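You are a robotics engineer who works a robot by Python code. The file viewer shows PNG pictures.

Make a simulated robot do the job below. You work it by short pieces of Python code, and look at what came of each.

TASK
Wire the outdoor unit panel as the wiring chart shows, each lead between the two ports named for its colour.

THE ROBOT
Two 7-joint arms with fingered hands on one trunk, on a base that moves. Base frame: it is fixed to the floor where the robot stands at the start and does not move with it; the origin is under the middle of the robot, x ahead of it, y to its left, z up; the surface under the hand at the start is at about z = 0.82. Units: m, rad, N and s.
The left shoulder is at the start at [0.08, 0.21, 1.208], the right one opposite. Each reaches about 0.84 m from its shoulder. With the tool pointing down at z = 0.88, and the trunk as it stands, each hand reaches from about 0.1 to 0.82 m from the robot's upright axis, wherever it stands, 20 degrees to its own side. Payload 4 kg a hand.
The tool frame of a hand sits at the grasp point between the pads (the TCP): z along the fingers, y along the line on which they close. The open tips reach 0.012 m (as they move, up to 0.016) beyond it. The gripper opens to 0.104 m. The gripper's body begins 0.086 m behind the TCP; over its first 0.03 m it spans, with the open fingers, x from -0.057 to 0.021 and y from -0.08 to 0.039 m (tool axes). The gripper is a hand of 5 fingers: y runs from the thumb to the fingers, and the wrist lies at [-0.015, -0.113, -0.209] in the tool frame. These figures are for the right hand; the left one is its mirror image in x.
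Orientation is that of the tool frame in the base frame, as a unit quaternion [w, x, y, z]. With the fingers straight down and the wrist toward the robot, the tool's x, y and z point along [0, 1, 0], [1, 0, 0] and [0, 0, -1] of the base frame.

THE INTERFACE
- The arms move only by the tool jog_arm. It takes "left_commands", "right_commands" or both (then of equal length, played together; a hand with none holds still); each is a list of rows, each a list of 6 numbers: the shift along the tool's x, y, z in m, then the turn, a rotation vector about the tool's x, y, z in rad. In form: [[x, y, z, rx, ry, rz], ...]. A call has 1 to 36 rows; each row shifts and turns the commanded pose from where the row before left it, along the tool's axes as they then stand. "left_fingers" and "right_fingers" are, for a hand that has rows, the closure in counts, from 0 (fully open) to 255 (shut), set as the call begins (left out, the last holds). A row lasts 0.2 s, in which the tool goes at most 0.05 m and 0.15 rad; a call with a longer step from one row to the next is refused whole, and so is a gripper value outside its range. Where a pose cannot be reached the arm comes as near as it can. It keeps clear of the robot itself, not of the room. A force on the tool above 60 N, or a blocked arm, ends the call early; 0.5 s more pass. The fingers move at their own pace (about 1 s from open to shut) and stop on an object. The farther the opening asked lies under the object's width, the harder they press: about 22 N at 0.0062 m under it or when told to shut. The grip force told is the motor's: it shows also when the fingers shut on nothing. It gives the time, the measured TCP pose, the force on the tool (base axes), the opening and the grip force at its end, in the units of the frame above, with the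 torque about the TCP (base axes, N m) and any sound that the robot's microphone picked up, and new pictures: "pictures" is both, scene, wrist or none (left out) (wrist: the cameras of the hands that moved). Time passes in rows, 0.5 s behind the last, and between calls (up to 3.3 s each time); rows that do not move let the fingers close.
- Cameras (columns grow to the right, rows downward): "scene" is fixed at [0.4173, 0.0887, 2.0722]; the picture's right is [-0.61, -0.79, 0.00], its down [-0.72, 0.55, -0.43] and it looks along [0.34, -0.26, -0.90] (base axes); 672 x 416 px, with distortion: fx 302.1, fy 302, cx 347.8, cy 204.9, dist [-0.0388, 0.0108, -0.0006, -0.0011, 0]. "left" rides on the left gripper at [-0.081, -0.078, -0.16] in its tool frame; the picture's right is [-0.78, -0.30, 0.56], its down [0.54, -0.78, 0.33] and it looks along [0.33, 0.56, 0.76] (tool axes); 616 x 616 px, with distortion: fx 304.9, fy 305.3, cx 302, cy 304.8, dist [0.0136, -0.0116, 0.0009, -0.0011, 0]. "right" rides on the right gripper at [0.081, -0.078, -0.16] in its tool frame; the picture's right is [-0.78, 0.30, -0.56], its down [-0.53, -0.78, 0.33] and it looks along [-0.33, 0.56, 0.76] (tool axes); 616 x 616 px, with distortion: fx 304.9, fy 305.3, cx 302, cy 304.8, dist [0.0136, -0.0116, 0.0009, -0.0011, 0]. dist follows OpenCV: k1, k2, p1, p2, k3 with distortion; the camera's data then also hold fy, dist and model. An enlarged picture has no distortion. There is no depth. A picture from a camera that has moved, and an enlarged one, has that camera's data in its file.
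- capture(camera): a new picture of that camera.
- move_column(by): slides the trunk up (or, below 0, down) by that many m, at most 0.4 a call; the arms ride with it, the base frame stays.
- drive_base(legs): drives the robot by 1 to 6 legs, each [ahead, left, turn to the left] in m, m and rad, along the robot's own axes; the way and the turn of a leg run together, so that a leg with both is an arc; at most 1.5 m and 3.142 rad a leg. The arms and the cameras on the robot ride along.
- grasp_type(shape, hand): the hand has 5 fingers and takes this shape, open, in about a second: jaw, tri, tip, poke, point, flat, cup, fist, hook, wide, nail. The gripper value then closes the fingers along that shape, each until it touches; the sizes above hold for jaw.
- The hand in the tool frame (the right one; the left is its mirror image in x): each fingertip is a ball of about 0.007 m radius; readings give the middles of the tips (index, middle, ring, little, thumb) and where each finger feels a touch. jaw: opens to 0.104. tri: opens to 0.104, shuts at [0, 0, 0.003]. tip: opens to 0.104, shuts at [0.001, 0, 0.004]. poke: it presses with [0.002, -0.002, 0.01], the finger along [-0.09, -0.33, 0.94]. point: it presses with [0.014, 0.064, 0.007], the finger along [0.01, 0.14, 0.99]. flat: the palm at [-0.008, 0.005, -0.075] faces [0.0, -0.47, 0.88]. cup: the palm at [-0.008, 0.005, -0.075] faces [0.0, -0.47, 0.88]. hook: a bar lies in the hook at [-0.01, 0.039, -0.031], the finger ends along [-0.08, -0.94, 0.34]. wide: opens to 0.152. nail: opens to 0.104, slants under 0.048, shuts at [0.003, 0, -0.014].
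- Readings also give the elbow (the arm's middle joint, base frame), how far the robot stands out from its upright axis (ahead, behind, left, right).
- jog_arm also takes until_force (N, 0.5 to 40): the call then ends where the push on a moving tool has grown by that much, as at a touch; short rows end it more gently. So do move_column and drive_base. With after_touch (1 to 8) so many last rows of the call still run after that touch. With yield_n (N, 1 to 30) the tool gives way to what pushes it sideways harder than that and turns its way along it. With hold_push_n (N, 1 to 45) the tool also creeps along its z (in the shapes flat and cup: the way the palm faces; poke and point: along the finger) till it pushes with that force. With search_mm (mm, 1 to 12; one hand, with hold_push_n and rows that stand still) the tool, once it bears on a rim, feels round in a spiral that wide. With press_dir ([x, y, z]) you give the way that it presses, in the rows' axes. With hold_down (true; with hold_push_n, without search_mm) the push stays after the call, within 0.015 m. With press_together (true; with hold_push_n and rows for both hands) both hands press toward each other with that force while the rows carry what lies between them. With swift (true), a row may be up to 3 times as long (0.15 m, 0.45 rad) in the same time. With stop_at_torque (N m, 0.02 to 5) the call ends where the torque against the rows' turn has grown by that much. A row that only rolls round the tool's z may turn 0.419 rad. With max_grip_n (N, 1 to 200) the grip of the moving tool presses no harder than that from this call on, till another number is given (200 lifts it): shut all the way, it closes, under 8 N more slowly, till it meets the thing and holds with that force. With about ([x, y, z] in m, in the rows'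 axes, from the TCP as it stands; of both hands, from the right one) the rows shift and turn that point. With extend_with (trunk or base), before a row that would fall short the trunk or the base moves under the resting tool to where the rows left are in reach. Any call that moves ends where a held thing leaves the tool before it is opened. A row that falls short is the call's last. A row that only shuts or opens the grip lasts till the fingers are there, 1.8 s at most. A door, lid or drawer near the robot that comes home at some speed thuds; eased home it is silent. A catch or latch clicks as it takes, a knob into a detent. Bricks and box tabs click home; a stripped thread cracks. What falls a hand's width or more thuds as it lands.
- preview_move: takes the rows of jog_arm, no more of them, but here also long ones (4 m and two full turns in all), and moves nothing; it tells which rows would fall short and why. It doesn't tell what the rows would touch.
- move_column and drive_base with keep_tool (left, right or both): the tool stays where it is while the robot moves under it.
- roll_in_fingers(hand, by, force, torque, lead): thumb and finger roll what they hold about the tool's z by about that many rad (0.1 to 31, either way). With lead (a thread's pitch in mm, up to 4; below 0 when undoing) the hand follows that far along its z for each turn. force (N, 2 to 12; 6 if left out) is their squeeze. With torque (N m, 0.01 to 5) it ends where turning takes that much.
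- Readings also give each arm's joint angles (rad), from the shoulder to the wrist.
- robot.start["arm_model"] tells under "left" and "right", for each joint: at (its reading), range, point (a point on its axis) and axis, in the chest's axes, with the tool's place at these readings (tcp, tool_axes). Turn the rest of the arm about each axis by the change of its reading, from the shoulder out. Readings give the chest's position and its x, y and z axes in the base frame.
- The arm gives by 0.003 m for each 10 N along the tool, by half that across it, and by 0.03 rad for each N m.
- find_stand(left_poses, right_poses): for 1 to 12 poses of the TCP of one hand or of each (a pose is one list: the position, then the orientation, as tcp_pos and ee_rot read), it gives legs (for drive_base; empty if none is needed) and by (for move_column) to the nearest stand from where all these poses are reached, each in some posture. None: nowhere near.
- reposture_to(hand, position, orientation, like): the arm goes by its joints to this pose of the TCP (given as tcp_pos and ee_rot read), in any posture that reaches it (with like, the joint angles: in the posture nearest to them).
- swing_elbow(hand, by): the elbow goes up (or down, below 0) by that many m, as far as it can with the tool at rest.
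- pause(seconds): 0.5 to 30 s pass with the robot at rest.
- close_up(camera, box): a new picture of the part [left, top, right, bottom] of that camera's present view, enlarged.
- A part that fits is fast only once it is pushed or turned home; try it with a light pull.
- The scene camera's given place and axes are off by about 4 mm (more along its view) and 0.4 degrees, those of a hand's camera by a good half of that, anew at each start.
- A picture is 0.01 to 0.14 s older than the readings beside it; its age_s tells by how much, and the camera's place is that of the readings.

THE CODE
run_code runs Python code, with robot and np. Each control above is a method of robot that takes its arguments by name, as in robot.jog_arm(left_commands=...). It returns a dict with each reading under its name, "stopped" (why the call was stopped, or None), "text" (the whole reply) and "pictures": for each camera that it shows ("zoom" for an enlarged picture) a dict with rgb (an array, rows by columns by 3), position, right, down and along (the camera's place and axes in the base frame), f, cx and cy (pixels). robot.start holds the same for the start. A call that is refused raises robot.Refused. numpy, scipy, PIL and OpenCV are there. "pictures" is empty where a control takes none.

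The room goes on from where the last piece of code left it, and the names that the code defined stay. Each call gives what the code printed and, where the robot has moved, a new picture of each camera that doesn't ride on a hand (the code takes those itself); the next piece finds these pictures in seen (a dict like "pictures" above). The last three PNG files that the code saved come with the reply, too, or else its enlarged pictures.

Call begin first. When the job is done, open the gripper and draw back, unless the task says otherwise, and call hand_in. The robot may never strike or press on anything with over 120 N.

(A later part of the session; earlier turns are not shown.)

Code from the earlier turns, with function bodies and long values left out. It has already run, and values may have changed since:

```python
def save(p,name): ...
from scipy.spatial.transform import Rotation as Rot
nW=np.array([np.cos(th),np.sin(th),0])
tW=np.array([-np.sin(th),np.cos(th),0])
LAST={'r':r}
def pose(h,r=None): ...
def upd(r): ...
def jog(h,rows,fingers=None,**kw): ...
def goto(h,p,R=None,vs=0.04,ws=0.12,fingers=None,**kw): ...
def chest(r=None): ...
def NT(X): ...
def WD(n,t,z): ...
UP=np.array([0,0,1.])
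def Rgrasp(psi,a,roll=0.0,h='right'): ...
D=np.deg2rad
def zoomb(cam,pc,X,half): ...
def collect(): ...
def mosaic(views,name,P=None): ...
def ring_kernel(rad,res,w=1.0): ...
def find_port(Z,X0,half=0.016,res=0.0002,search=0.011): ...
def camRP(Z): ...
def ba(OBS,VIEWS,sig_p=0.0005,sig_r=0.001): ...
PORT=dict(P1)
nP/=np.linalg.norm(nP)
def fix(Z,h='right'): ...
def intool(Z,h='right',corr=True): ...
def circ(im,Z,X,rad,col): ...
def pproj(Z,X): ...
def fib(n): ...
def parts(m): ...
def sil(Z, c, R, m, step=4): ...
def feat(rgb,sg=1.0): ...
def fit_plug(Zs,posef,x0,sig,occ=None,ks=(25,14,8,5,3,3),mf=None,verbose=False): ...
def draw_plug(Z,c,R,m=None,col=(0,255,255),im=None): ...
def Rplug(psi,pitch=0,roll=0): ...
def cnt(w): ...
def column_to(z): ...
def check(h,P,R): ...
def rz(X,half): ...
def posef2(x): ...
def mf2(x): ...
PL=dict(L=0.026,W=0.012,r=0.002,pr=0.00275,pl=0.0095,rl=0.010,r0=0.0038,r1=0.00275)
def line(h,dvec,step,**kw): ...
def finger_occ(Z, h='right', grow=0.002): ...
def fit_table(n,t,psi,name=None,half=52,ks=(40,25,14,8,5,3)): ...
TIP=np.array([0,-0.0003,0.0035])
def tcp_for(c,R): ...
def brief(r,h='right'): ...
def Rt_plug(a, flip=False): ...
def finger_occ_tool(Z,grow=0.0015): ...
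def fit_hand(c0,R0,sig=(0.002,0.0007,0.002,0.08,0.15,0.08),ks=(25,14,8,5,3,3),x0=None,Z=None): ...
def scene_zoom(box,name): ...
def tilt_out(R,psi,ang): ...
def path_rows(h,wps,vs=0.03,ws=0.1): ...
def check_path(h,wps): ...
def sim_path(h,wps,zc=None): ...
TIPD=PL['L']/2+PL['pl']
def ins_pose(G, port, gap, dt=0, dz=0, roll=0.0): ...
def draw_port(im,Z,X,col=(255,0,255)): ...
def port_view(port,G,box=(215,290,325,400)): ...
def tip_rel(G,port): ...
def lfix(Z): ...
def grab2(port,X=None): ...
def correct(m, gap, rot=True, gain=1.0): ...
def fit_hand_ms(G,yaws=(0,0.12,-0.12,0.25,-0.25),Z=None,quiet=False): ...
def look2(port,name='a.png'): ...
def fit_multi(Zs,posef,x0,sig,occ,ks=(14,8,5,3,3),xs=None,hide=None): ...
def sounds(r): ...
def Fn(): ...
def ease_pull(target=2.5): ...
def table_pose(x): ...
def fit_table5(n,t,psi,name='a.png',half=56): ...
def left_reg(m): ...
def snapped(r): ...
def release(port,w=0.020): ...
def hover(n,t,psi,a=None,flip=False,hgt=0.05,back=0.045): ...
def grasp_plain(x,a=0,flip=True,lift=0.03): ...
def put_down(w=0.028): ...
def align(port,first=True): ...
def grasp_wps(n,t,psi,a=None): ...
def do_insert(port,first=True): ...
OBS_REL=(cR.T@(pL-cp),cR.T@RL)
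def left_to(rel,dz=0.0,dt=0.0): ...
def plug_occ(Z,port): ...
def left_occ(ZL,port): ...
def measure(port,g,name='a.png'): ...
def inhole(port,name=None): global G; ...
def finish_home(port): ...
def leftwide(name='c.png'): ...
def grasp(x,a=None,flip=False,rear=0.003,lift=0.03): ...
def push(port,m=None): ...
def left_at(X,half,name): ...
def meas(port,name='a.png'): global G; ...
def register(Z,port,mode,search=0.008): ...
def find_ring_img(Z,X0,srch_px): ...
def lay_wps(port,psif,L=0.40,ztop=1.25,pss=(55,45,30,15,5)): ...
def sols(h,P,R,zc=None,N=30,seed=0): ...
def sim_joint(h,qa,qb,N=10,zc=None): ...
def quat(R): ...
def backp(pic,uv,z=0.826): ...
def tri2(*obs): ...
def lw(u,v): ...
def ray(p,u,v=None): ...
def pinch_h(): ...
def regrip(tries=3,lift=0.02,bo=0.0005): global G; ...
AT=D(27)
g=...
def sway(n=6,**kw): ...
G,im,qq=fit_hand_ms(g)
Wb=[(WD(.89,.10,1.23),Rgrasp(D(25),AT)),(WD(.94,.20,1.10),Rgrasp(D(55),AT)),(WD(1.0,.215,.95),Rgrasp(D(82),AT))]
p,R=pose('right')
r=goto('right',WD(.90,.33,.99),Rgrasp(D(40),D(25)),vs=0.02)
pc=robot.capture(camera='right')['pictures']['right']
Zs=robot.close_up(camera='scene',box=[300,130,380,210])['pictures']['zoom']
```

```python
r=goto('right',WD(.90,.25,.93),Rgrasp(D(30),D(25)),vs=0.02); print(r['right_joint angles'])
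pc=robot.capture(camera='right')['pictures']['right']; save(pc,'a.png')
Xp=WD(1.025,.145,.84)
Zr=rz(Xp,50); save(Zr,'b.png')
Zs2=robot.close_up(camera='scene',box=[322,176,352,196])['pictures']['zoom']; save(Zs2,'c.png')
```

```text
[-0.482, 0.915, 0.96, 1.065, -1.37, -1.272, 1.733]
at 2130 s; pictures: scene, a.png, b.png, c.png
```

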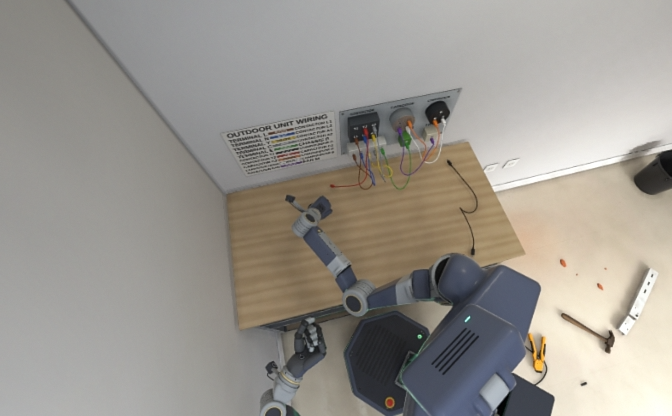

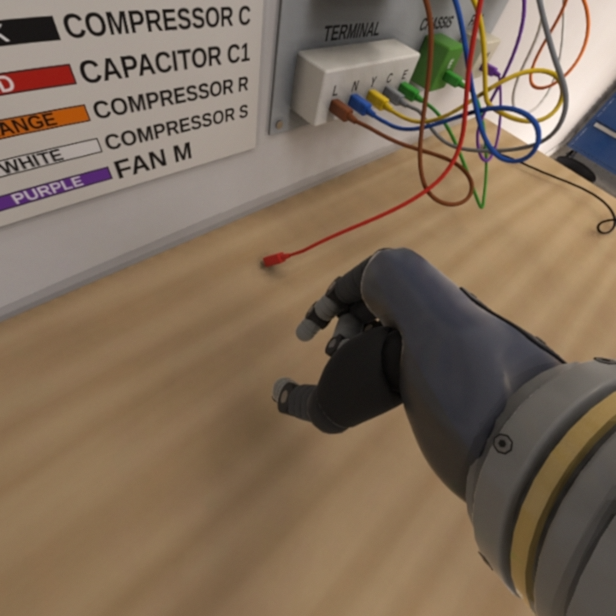

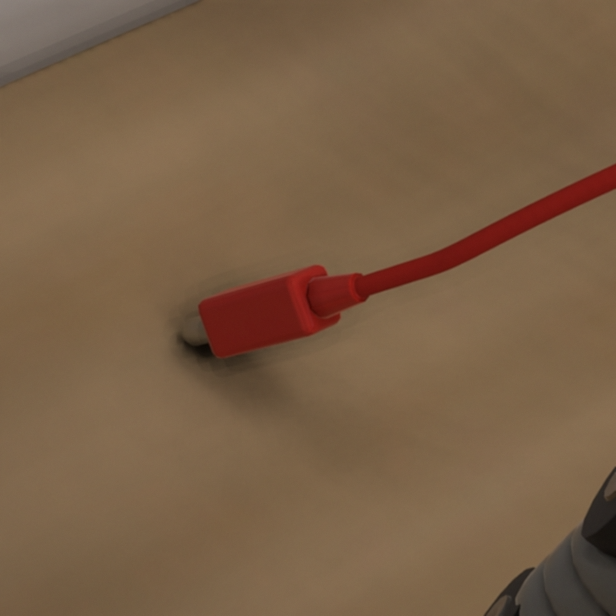

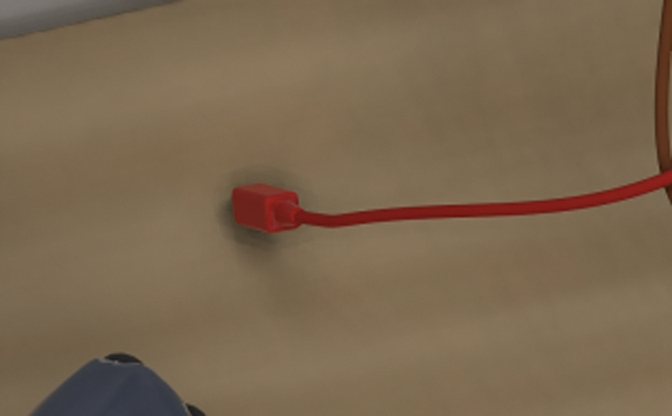

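```python
tip=backp(Zr,(190,335),z=0.8225); tail=tri2((Zr,(362,287)),(Zs2,(296,215))); print(tip,tail,np.linalg.norm(tip-tail)); print(PL,TIPD,TIP)
ax=(tip-tail)/np.linalg.norm(tip-tail); psi0=np.arctan2(ax[1],ax[0]); pit0=np.arcsin(ax[2]); print(np.rad2deg([psi0,pit0]))
def stand_pose(x):
    Rp=Rplug(x[2],x[3],x[4]); return WD(x[0],x[1],0.8225)-Rp[:,0]*(TIPD-0.0025),Rp
best=None
for ro in (-30,0,30):
  for dp in (-0.15,0,0.15):
    y,qq=fit_plug([Zr],stand_pose,[tip[0],tip[1],psi0,pit0+dp,D(ro)],[0.004,0.004,0.3,0.3,0.5],occ=[finger_occ(Zr)],ks=(25,14,8,5,3,3))
    if best is None or qq>best[1]: best=(y,qq)
y,qq=best; print(y[:2],np.rad2deg(y[2:]),qq,NT(stand_pose(y)[0]))
save(draw_plug(Zr,*stand_pose(y)),'a.png'); save(draw_plug(Zs2,*stand_pose(y)),'b.png')
```

```text
[1.0428 0.1579 0.8225] [1.014 0.142 0.852] 0.044171825543295344
{'L': 0.026, 'W': 0.012, 'r': 0.002, 'pr': 0.00275, 'pl': 0.0095, 'rl': 0.01, 'r0': 0.0038, 'r1': 0.00275} 0.0225 [ 0.     -0.0003  0.0035]
[ 28.9084 -41.9011]
[1.0429 0.1562] [ 26.3957 -45.5013 -63.1145] 0.908256880733945 [1.0303 0.15   0.8368]
at 2130 s; pictures: a.png, b.png
```

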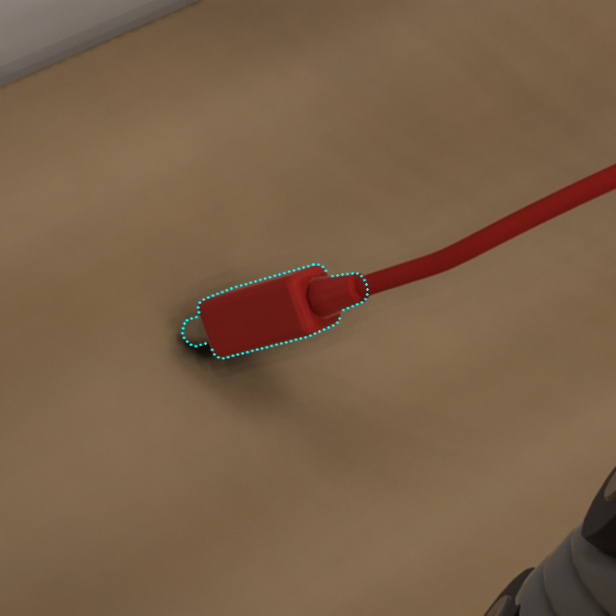

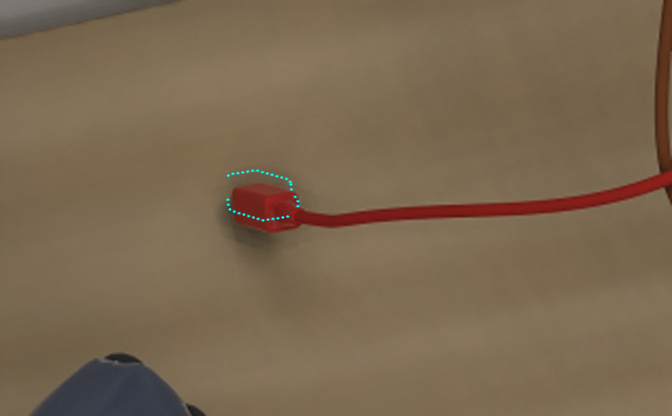

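```python
cP,RP=stand_pose(y)
HP={'cam':[0.081,-0.078,-0.16],'wrist':[-0.015,-0.113,-0.209],'idx_tip':[0,0.02,0.004],'thumb_tip':[0,-0.021,0.003],'idx_pip':[0.005,0.05,-0.03],'knuckle':[0.015,0.04,-0.09],'little':[-0.055,0.03,-0.05],'little_kn':[-0.055,0.035,-0.09],'thumb_base':[0.0,-0.07,-0.09],'heel':[-0.057,-0.05,-0.13]}
def tool_for(y,a,roll,rear=0.003,up=0.0):
    c,_=stand_pose(y); Rp=Rplug(y[2],y[3],roll); R=Rp@Rt_plug(a,False).T
    return c-Rp[:,0]*rear+Rp[:,2]*up-R@TIP,R
for a,ro in [(35,27),(35,10),(35,-63),(35,-50),(40,27)]:
    Pq,Rq=tool_for(y,D(a),D(ro)); print('a',a,'roll',ro,'z',NT(Rq[:,2]).round(2),'x',NT(Rq[:,0]).round(2))
    print('   ',{k:tuple(NT(Pq+Rq@np.array(v)).round(3).tolist()) for k,v in HP.items()})
    sim_path('right',[(Pq,Rq)])
```

```text
a 35 roll 27 z [-0.27  0.28 -0.92] x [ 0.96  0.18 -0.23]
    {'cam': (1.142, 0.191, 0.996), 'wrist': (1.06, 0.193, 1.074), 'idx_tip': (1.03, 0.13, 0.832), 'thumb_tip': (1.026, 0.168, 0.846), 'idx_pip': (1.048, 0.093, 0.853), 'knuckle': (1.072, 0.088, 0.909), 'little': (0.994, 0.095, 0.891), 'little_kn': (1.005, 0.079, 0.926), 'thumb_base': (1.046, 0.188, 0.947), 'heel': (1.005, 0.148, 0.991)}
[ 0.41  1.27  1.03  0.03 -1.29 -1.32  1.77] 0.044 0.248 [0.69 0.07 1.16] [0.97 0.16 1.09]
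a 35 roll 10 z [-0.22  0.05 -0.97] x [ 0.92  0.35 -0.19]
    {'cam': (1.113, 0.242, 0.992), 'wrist': (1.024, 0.239, 1.063), 'idx_tip': (1.035, 0.13, 0.836), 'thumb_tip': (1.022, 0.168, 0.842), 'idx_pip': (1.057, 0.102, 0.864), 'knuckle': (1.076, 0.112, 0.922), 'little': (0.999, 0.099, 0.898), 'little_kn': (1.01, 0.092, 0.936), 'thumb_base': (1.026, 0.21, 0.939), 'heel': (0.989, 0.169, 0.986)}
[ 0.33  1.25  0.92  0.03 -1.41 -1.29  1.72] 0.04 0.223 [0.67 0.09 1.15] [0.94 0.2  1.08]
a 35 roll -63 z [ 0.45 -0.59 -0.67] x [ 0.45  0.8  -0.4 ]
    {'cam': (0.932, 0.32, 0.867), 'wrist': (0.84, 0.277, 0.917), 'idx_tip': (1.044, 0.146, 0.851), 'thumb_tip': (1.012, 0.152, 0.826), 'idx_pip': (1.055, 0.167, 0.891), 'knuckle': (1.025, 0.211, 0.921), 'little': (1.003, 0.133, 0.916), 'little_kn': (0.989, 0.156, 0.946), 'thumb_base': (0.933, 0.213, 0.858), 'heel': (0.905, 0.189, 0.92)}
[ 0.12  0.97  0.37  0.03 -1.97 -1.14  1.71] 0.014 0.071 [0.61 0.1  1.08] [0.82 0.26 0.93]
a 35 roll -50 z [ 0.3  -0.55 -0.78] x [ 0.55  0.77 -0.33]
    {'cam': (0.964, 0.327, 0.898), 'wrist': (0.868, 0.292, 0.949), 'idx_tip': (1.044, 0.142, 0.849), 'thumb_tip': (1.012, 0.156, 0.828), 'idx_pip': (1.06, 0.155, 0.89), 'knuckle': (1.04, 0.199, 0.928), 'little': (1.005, 0.126, 0.915), 'little_kn': (0.997, 0.147, 0.949), 'thumb_base': (0.946, 0.224, 0.874), 'heel': (0.918, 0.195, 0.935)}
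[ 0.13  1.04  0.48  0.03 -1.86 -1.16  1.68] 0.018 0.097 [0.62 0.11 1.09] [0.84 0.26 0.97]
a 40 roll 27 z [-0.19  0.3  -0.94] x [ 0.98  0.16 -0.14]
    {'cam': (1.13, 0.187, 1.005), 'wrist': (1.042, 0.19, 1.076), 'idx_tip': (1.031, 0.13, 0.832), 'thumb_tip': (1.026, 0.168, 0.846), 'idx_pip': (1.045, 0.093, 0.854), 'knuckle': (1.065, 0.086, 0.912), 'little': (0.988, 0.096, 0.887), 'little_kn': (0.996, 0.079, 0.923), 'thumb_base': (1.039, 0.187, 0.949), 'heel': (0.992, 0.147, 0.988)}
[ 0.4   1.27  1.03  0.03 -1.3  -1.29  1.82] 0.037 0.205 [0.69 0.07 1.16] [0.96 0.16 1.09]
at 2130 s; pictures: none, as the robot has not moved
```

```python
AT=D(35); RO=D(-52)
Pq,Rq=tool_for(y,AT,RO,rear=0.004)
Ppre=Pq-Rq[:,2]*0.045+UP*0.008
r=goto('right',WD(.93,.24,.94),Rgrasp(D(50),D(15)),vs=0.02)
r=upd(robot.move_column(by=1.18-chest()[0][2],keep_tool='right')); print(chest()[0][2],r['right_joint angles'],NT(r['right_elbow']).round(2),NT(r['left_elbow']).round(2))
sim_path('right',[(Ppre,Rq),(Pq,Rq)])
if check_path('right',[(Ppre,Rq),(Pq,Rq)]):
    r=goto('right',Ppre,Rq,vs=0.015,ws=0.08,fingers=cnt(0.022)); r=upd(robot.pause(seconds=0.7)); print(r['right_joint angles'],NT(r['right_elbow']).round(2))
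    Zr=rz(stand_pose(y)[0],56)
    y,qq=fit_plug([Zr],stand_pose,y,[0.004,0.004,0.15,0.15,0.2],occ=[finger_occ(Zr)],ks=(30,20,12,8,5,3,3)); print(y[:2],np.rad2deg(y[2:]),qq)
    save(draw_plug(Zr,*stand_pose(y)),'a.png'); save(robot.capture(camera='right')['pictures']['right'],'b.png')
```

```text
1.1832 [-0.372, 1.112, 0.942, 1.154, -1.265, -1.312, 1.054] [0.52 0.2  1.04] [0.03 0.35 0.92]
[-0.    1.11  0.49  0.28 -1.78 -1.32  1.37] 0.0 0.0 [0.61 0.14 1.03] [0.85 0.32 0.99]
[ 0.11  1.14  0.45  0.03 -1.82 -1.29  1.55] 0.0 0.001 [0.63 0.12 1.04] [0.86 0.29 0.94]
[-0.012, 1.101, 0.527, 0.302, -1.808, -1.319, 1.361] [0.6  0.14 1.03]
[1.042  0.1575] [ 29.8149 -44.0582 -62.0313] 0.9470198675496688
at 2137 s; pictures: scene, a.png, b.png
```

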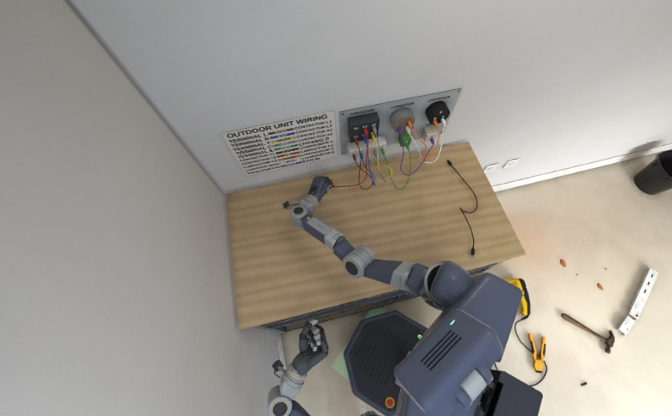

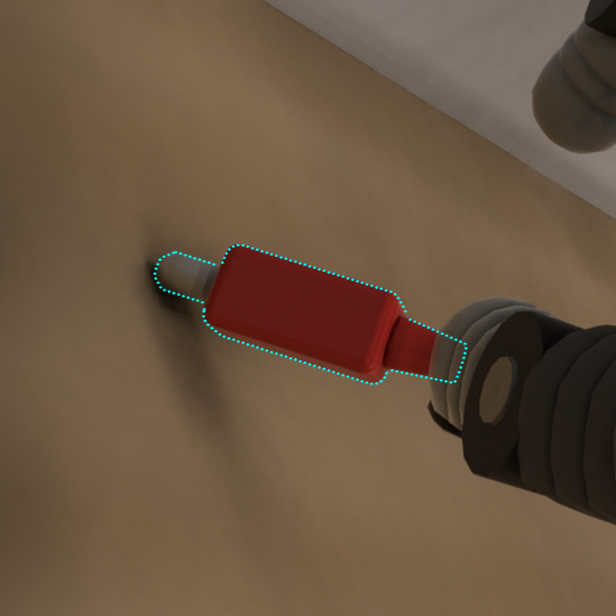

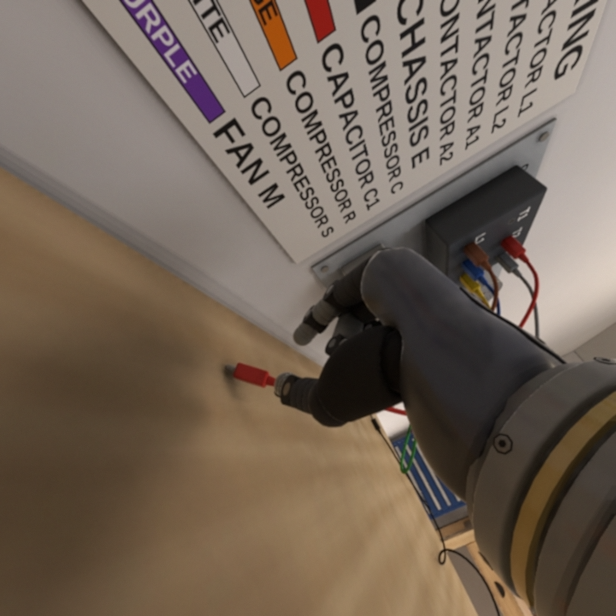

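```python
r=upd(robot.move_column(by=-0.04,keep_tool='right')); print(chest()[0][2],r['right_joint angles'],r['stopped'])
RO=D(-54)
Pq,Rq=tool_for(y,AT,RO,rear=0.004)
print({k:tuple(NT(Pq+Rq@np.array(v)).round(3).tolist()) for k,v in HP.items()}); sim_path('right',[(Pq,Rq)])
def rel_plug():
    global y
    Zr=rz(stand_pose(y)[0],56)
    y,qq=fit_plug([Zr],stand_pose,y,[0.004,0.004,0.15,0.15,0.2],occ=[finger_occ(Zr)],ks=(20,12,8,5,3,3))
    c,Rp=stand_pose(y); p,R=pose('right'); dv=c-(p+R@TIP); Rn=R@Rt_plug(AT,False)
    print(y[:2],np.rad2deg(y[2:]).round(1),'q %.2f'%qq,'ahead,side,up mm',(Rn.T@dv*1000).round(1)); return draw_plug(Zr,c,Rp)
if check('right',Pq,Rq):
    r=goto('right',Pq-Rq[:,2]*0.018+UP*0.003,Rq,vs=0.008,ws=0.05); r=upd(robot.pause(seconds=0.6)); im1=rel_plug()
    Pq,Rq=tool_for(y,AT,RO,rear=0.004)
    r=goto('right',Pq,Rq,vs=0.003,ws=0.03,until_force=2.5); r=upd(robot.pause(seconds=0.6)); brief(r); im2=rel_plug()
    save(np.hstack([im1,im2]),'a.png')
```

```text
1.1404 [-0.065, 1.103, 0.585, 0.463, -1.819, -1.311, 1.216] None
{'cam': (0.941, 0.32, 0.889), 'wrist': (0.848, 0.277, 0.937), 'idx_tip': (1.043, 0.144, 0.851), 'thumb_tip': (1.011, 0.154, 0.828), 'idx_pip': (1.055, 0.159, 0.892), 'knuckle': (1.029, 0.202, 0.927), 'little': (1.003, 0.126, 0.915), 'little_kn': (0.991, 0.146, 0.947), 'thumb_base': (0.936, 0.215, 0.868), 'heel': (0.908, 0.186, 0.928)}
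[-0.03  0.98  0.57  0.53 -1.82 -1.15  1.26] 0.0 0.0 [0.59 0.13 0.96] [0.85 0.28 0.94]
[1.045  0.1556] [ 29.2 -44.2 -62.7] q 0.95 ahead,side,up mm [ 19.1  -1.7 -18.8]
tcp [1.0291 0.1486 0.8412] F [ 0.9 -0.7  1.6] w 0.0229 gf 0.0 tips [0.0001, 0.0176, 0.0039] [0.0002, -0.0181, 0.0016] touch [None, None, None, None, [0.0025, -0.0216, 0.0122]] []
[1.0437 0.1551] [ 30.3 -44.1 -62. ] q 0.95 ahead,side,up mm [2.4 0.6 0.1]
at 2143 s; pictures: scene, a.png
```

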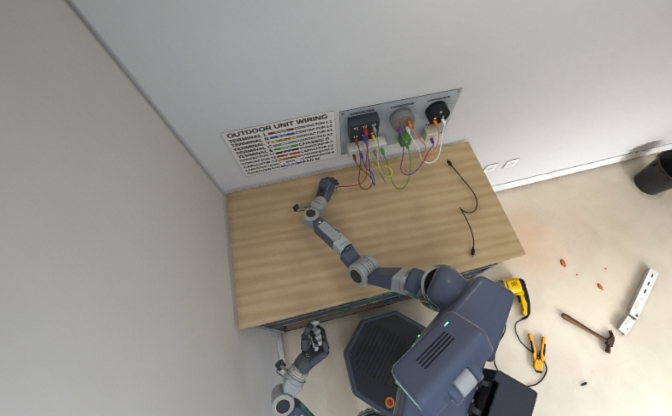

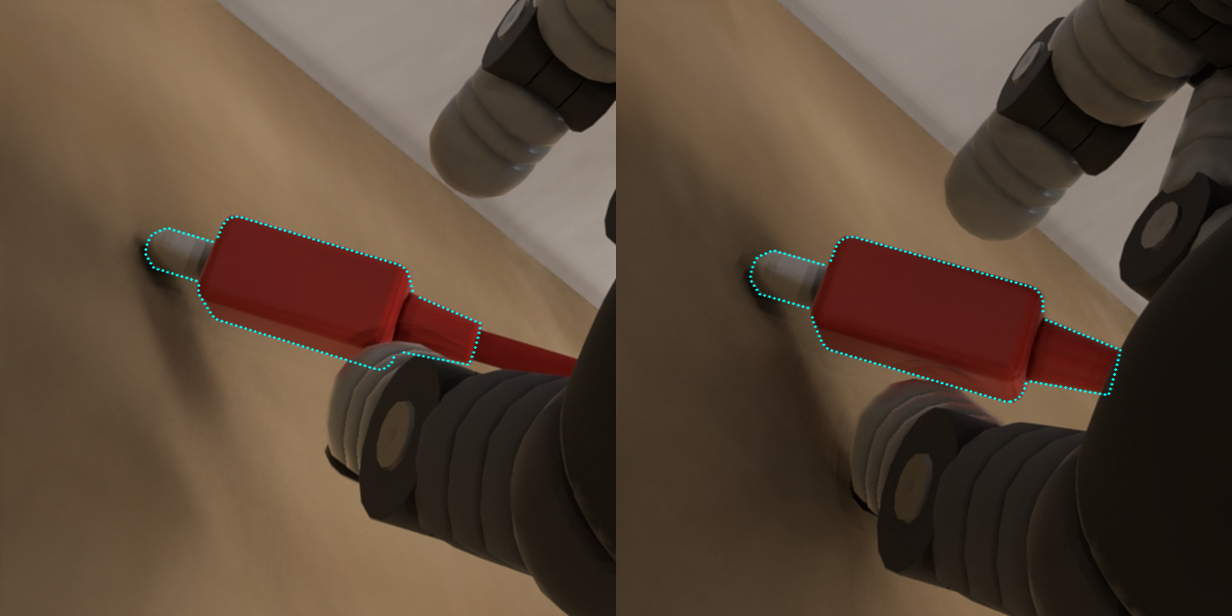

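```python
r=line('right',UP*0.0012,0.0012); brief(r)
r=jog('right',[[0]*6]*6,fingers=255,max_grip_n=200); brief(r)
r=line('right',UP*0.03-nW*0.008+tW*0.005,0.006); r=upd(robot.pause(seconds=0.6)); brief(r)
G,im,qq=fit_hand_ms((np.array([0.002,0.0,0.006]),Rt_plug(AT,False))); save(im,'a.png'); print(pinch_h())
sway(6)
```

```text
tcp [1.03   0.1486 0.8445] F [-0.9 -0.   2.1] w 0.0222 gf 0.1 tips [0.0001, 0.0176, 0.0039] [0.0016, -0.0195, 0.0025] touch [None, None, None, None, [0.0041, -0.0234, 0.0121]] []
tcp [1.0291 0.1484 0.8429] F [-0.4 -0.5 -0.3] w 0.0054 gf 22.1 tips [0.0009, 0.0091, 0.0034] [0.0002, -0.0115, 0.002] touch [[0.0011, 0.0051, 0.0041], None, None, None, [0.0001, -0.0067, 0.0029]] []
tcp [1.0217 0.1527 0.8716] F [-1.2 -0.1  0.2] w 0.0054 gf 22.1 tips [0.0009, 0.0091, 0.0034] [0.0002, -0.0115, 0.002] touch [[0.0017, 0.0053, 0.0035], None, None, None, [0.0001, -0.0072, 0.0023]] []
hand: c [4.6 0.1 4.1] roll,pitch(dn),yaw [-2.7  0.5  6.6] q 0.99
(-3.1, 3.7)
[(0.0009, 0.0002, 0.0206, 21.9), (0.0009, 0.0002, 0.0217, 22.1), (0.0009, 0.0002, 0.0217, 21.5), (0.0009, 0.0002, 0.0217, 22.1), (0.0009, 0.0002, 0.0217, 22.5), (0.0009, 0.0002, 0.0217, 21.5)]
at 2153 s; pictures: scene, a.png
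```

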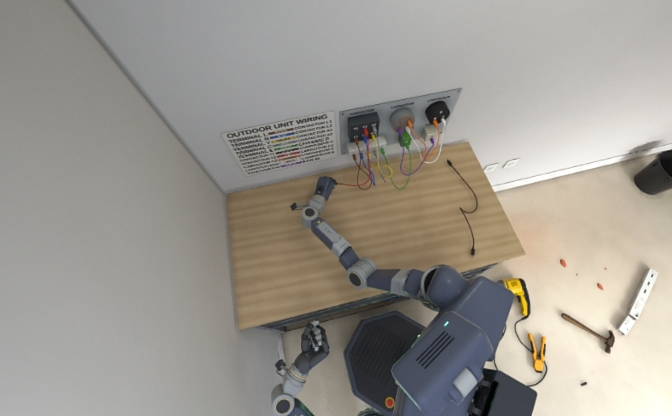

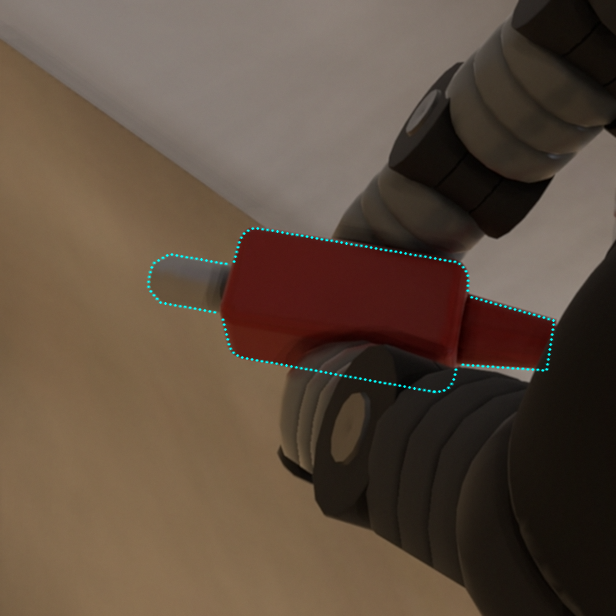

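```python
W=[(WD(.985,.19,.96),Rgrasp(D(50),D(20))),(WD(.94,.19,1.10),Rgrasp(D(45),AT)),(WD(.89,.10,1.23),Rgrasp(D(25),AT)),(WD(.89,-.07,1.27),Rgrasp(D(5),AT)),(WD(.95,-.155,1.22),Rgrasp(D(-3),AT)),(WD(1.02,-.158,1.125),Rgrasp(D(-3),AT))]
sim_path('right',W[:1])
if check_path('right',W[:1]):
    r=jog('right',path_rows('right',W[:1],0.012,0.08),until_force=3); brief(r)
    r=upd(robot.move_column(by=1.36-chest()[0][2],keep_tool='right')); print(chest()[0][2],r['right_joint angles'])
    sim_path('right',W[1:])
    if check_path('right',W[1:]):
        r=jog('right',path_rows('right',W[1:4],0.015,0.1),until_force=3); brief(r); print(r['right_joint angles'],NT(r['right_elbow']).round(2))
        G,im,qq=fit_hand_ms(G); save(robot.capture(camera='right')['pictures']['right'],'b.png')
```

```text
[-0.19  1.21  0.9   1.15 -1.17 -1.29  0.9 ] 0.0 0.0 [0.57 0.19 1.02] [0.84 0.2  1.15]
tcp [0.9831 0.1907 0.9599] F [ 0.3 -0.5 -0.5] w 0.0052 gf 21.9 tips [0.0009, 0.0091, 0.0034] [0.0002, -0.0126, 0.003] touch [[0.0008, 0.0043, 0.0038], None, None, None, [-0.0002, -0.0073, 0.0037]] []
1.3615 [-0.19, 0.89, 1.063, 0.908, -1.182, -0.866, 1.215]
[-0.47  0.88  1.1   1.47 -0.99 -1.02  1.11] 0.0 0.0 [0.48 0.17 1.16] [0.77 0.18 1.26]
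[-0.5   1.09  0.97  1.75 -1.36 -1.36  1.14] 0.0 0.0 [0.49 0.2  1.21] [0.72 0.15 1.39]
[-0.2   1.22  0.97  1.83 -1.47 -1.37  1.02] 0.0 0.0 [0.57 0.19 1.25] [0.75 0.03 1.43]
[ 0.07  1.18  1.07  1.58 -1.39 -1.22  1.16] 0.0 0.0 [0.63 0.14 1.24] [ 0.82 -0.03  1.38]
[ 0.21  1.08  1.1   1.22 -1.39 -1.04  1.46] 0.0 0.0 [0.64 0.1  1.21] [ 0.89 -0.04  1.29]
tcp [ 0.8921 -0.0721  1.2699] F [ 0.1 -0.7  0.1] w 0.0048 gf 22.0 tips [0.0009, 0.0091, 0.0034] [0.0008, -0.012, 0.0034] touch [[0.0011, 0.0046, 0.0045], None, None, None, [0.0014, -0.0067, 0.0036]] []
[-0.188, 1.23, 0.972, 1.831, -1.461, -1.37, 0.995] [0.57 0.19 1.25]
hand: c [5.2 0.5 4.5] roll,pitch(dn),yaw [ 0.5 -0.9  2.8] q 0.95
at 2182 s; pictures: scene, b.png
```

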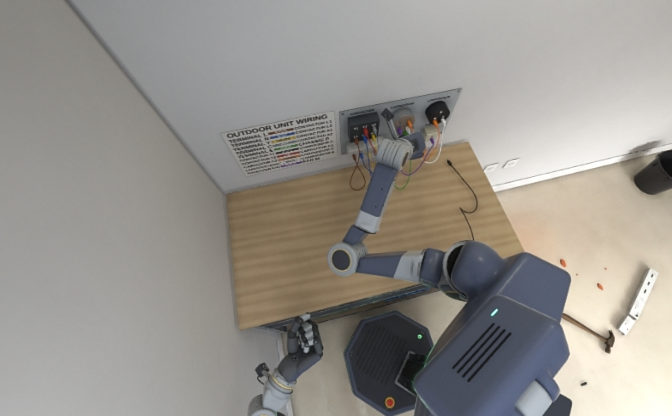

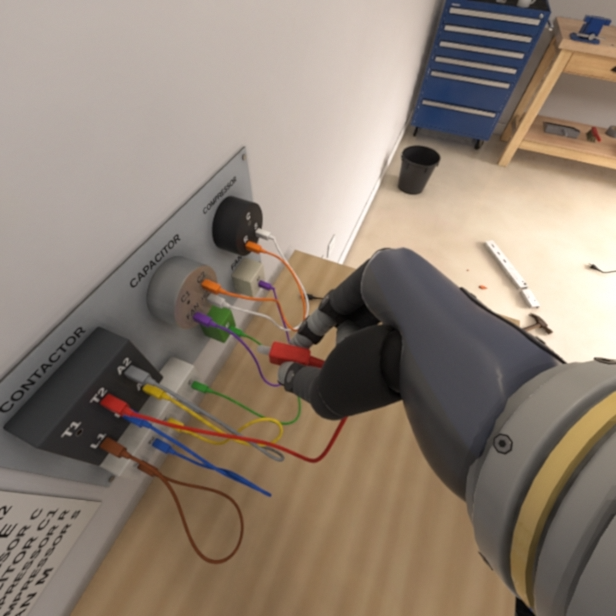

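```python
r=jog('right',path_rows('right',W[4:],0.012,0.1),until_force=3); brief(r); print(r['right_joint angles'])
r=upd(robot.move_column(by=1.31-chest()[0][2],keep_tool='right')); print(chest()[0][2],r['right_joint angles'],NT(r['right_elbow']).round(2))
left_to(OBS_REL,dz=0.10)
leftwide('c.png')
Z=left_at(PORT['C1']-nP*0.03,25,'a.png'); print(NT(Z['position']))
```

```text
tcp [ 1.0204 -0.1585  1.1245] F [ 0.3  0.2 -0.9] w 0.0048 gf 21.8 tips [0.0012, 0.0079, 0.004] [0.0004, -0.0117, 0.0027] touch [[0.0011, 0.0051, 0.0037], None, None, None, [0.0003, -0.0065, 0.0024]] []
[0.204, 1.077, 1.11, 1.241, -1.381, -1.038, 1.454]
1.3106 [0.209, 1.18, 1.084, 1.267, -1.422, -1.105, 1.374] [0.65 0.11 1.19]
left at [0.808 0.312 1.28 ] elbow [0.32 0.42 1.17] [-0.087, 1.117, -0.843, 0.806, -0.665, 0.923, -0.745]
[0.7215 0.4448 1.1646]
at 2198 s; pictures: scene, c.png, a.png
```

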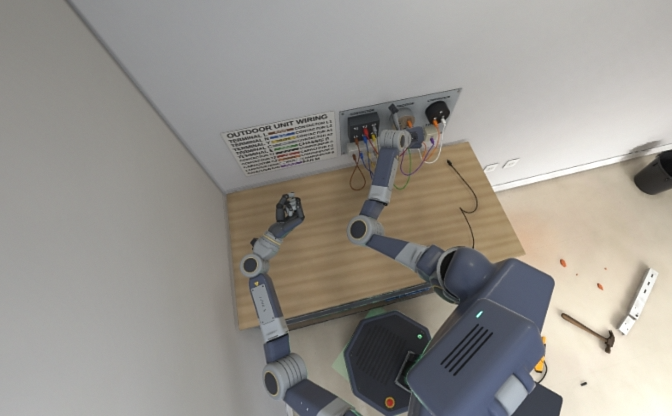

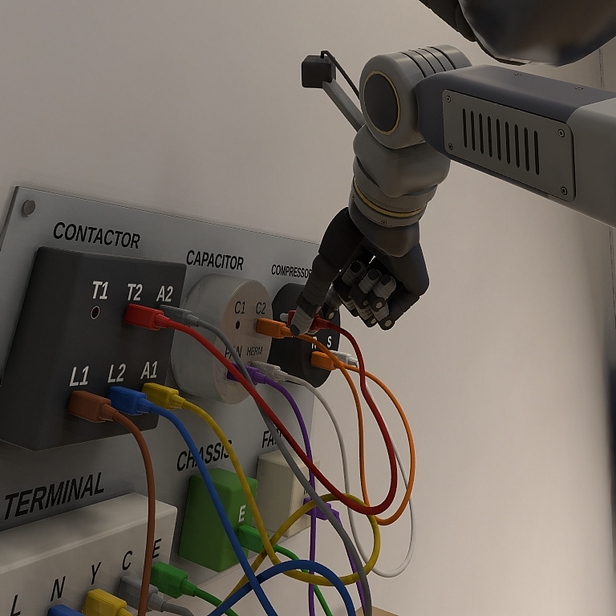

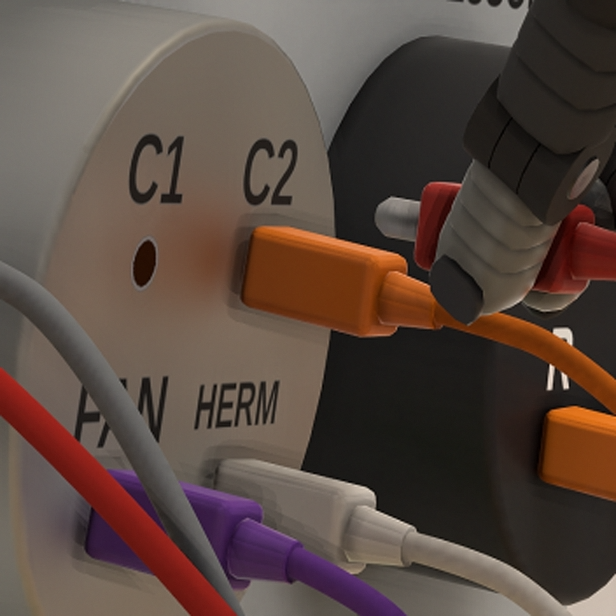

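```python
print(NT(PORT['C1']),NT(PORT['C2']))
m=align('C1')
if m is not None: save(m['im'],'b.png')
brief(LAST['r'])
```

```text
[ 1.0904 -0.1583  1.1136] [ 1.0902 -0.1943  1.1136]
C1 tip n,t,z [-17.6   3.    0.8] yaw,pitch [ 1.2 -0.9] q 0.82 ringR 0.73/0.5 ringL 0.83/2.1 c_tool [ 6.1 -1.5  1.6]
C1 tip n,t,z [-7.1  0.2 -0.3] yaw,pitch [ 0.2 -0.4] q 0.79 ringR 0.69/0.9 ringL 0.82/0.0 c_tool [ 6.  -1.3  1.9]
C1 tip n,t,z [-5.2 -0.1 -0.6] yaw,pitch [-0.6 -0.6] q 0.84 ringR 0.70/0.6 ringL 0.81/0.1 c_tool [ 5.9 -1.3  2. ]
tcp [ 1.0562 -0.1581  1.1107] F [-0.  -0.7  1. ] w 0.0048 gf 21.9 tips [0.0012, 0.0079, 0.004] [0.0004, -0.0117, 0.0027] touch [[0.0015, 0.0053, 0.0036], None, None, None, [0.0005, -0.0069, 0.0036]] []
at 2204 s; pictures: scene, a.png, b.png
```

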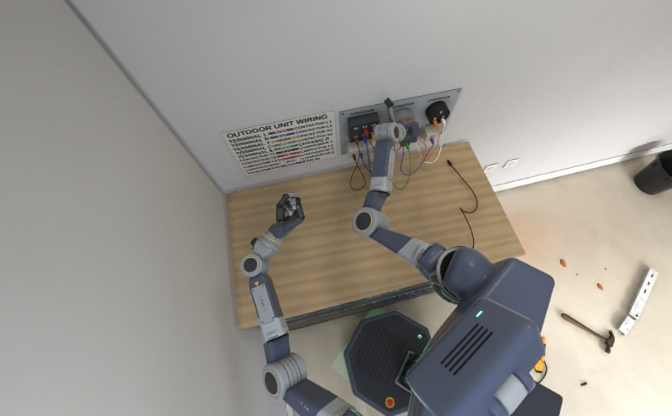

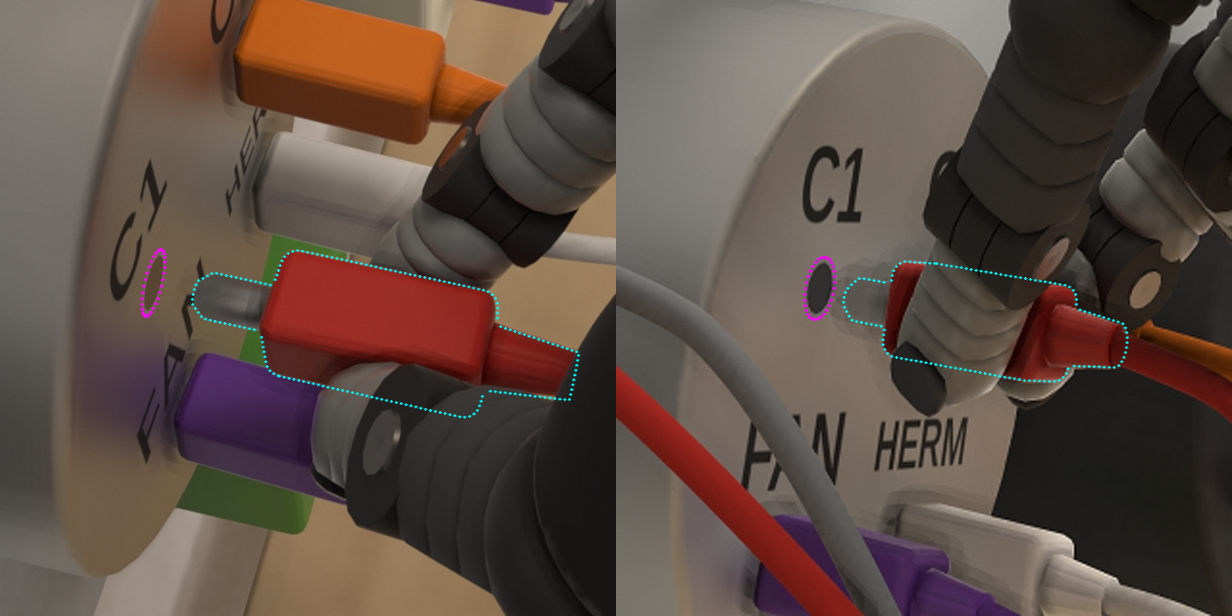

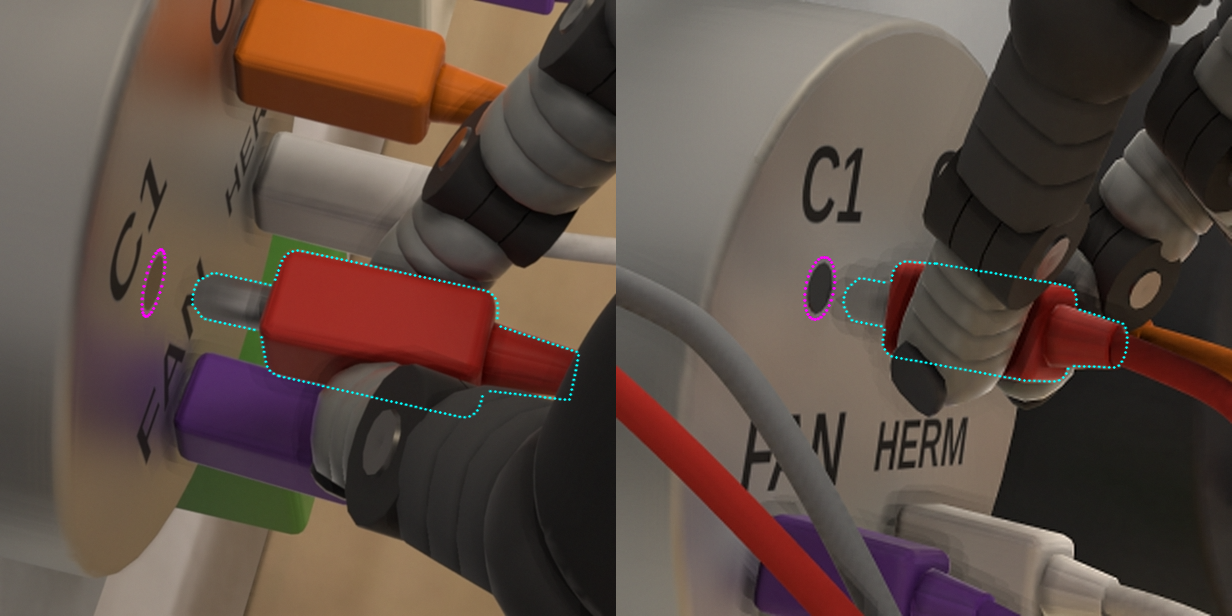

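```python
p,R=pose('right'); Q=Rot.from_rotvec(-nP*D(9)).as_matrix(); cw=m['c']
r=goto('right',cw+Q@(p-cw)-nP*0.001,Q@R,vs=0.004,ws=0.04); r=upd(robot.pause(seconds=0.7))
m=align('C1',first=False)
if m is not None:
    save(m['im'],'b.png')
    ok=push('C1',m); print(ok)
    if ok: release('C1',w=0.017)
```

```text
C1 tip n,t,z [-5.6 -0.8 -0.3] yaw,pitch [-0.6 -0.1] q 0.77 ringR 0.71/0.8 ringL 0.82/0.2 c_tool [ 5.9 -1.1  2.4]
C1 tip n,t,z [-6.9  0.7 -1.1] yaw,pitch [ 1.  -0.7] q 0.81 ringR 0.71/0.9 ringL 0.82/0.1 c_tool [ 5.6 -1.2  2.3]
C1 tip n,t,z [-4.8 -0.  -0. ] yaw,pitch [ 0.4 -0.1] q 0.75 ringR 0.70/0.9 ringL 0.81/0.0 c_tool [ 5.8 -1.4  1.7]
 depth 1.4 lat 0.3 -0.2 yaw,pitch,roll [  0.    0.6 -11.3] q 0.89 F [-2.5 -0.1  0.4] gf 22.1 []
 depth 2.0 lat 0.7 0.7 yaw,pitch,roll [  1.2   0.2 -11.7] q 0.85 F [-3.9  0.1  0.6] gf 22.1 []
 depth 2.6 lat 0.0 0.4 yaw,pitch,roll [  0.7   0.6 -11.8] q 0.86 F [-5.5 -0.2 -0.2] gf 21.9 []
 depth 4.3 lat 1.5 0.5 yaw,pitch,roll [  1.7   0.5 -12.3] q 0.85 F [-8.6 -1.1 -0.9] gf 21.9 []
 depth 4.8 lat 0.3 0.4 yaw,pitch,roll [  1.4  -0.2 -12.7] q 0.83 F [-12.3  -1.2  -0.8] gf 22.0 []
 SNAP [-9.3 -0.8 -0.4]
 home F [-9.7 -0.6 -1. ]
True
pull F [3.2 1.4 1. ] steps 3 tcp [ 1.0693 -0.1578  1.1108]
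tcp [ 1.0699 -0.1586  1.1102] F [-0.5  0.4  0.1] w 0.0168 gf 0.2 tips [0.0004, 0.0152, 0.0035] [0.0004, -0.0172, 0.0024] touch None []
pulled back mm 4.7 []
at 2228 s; pictures: scene, b.png, a.png
```

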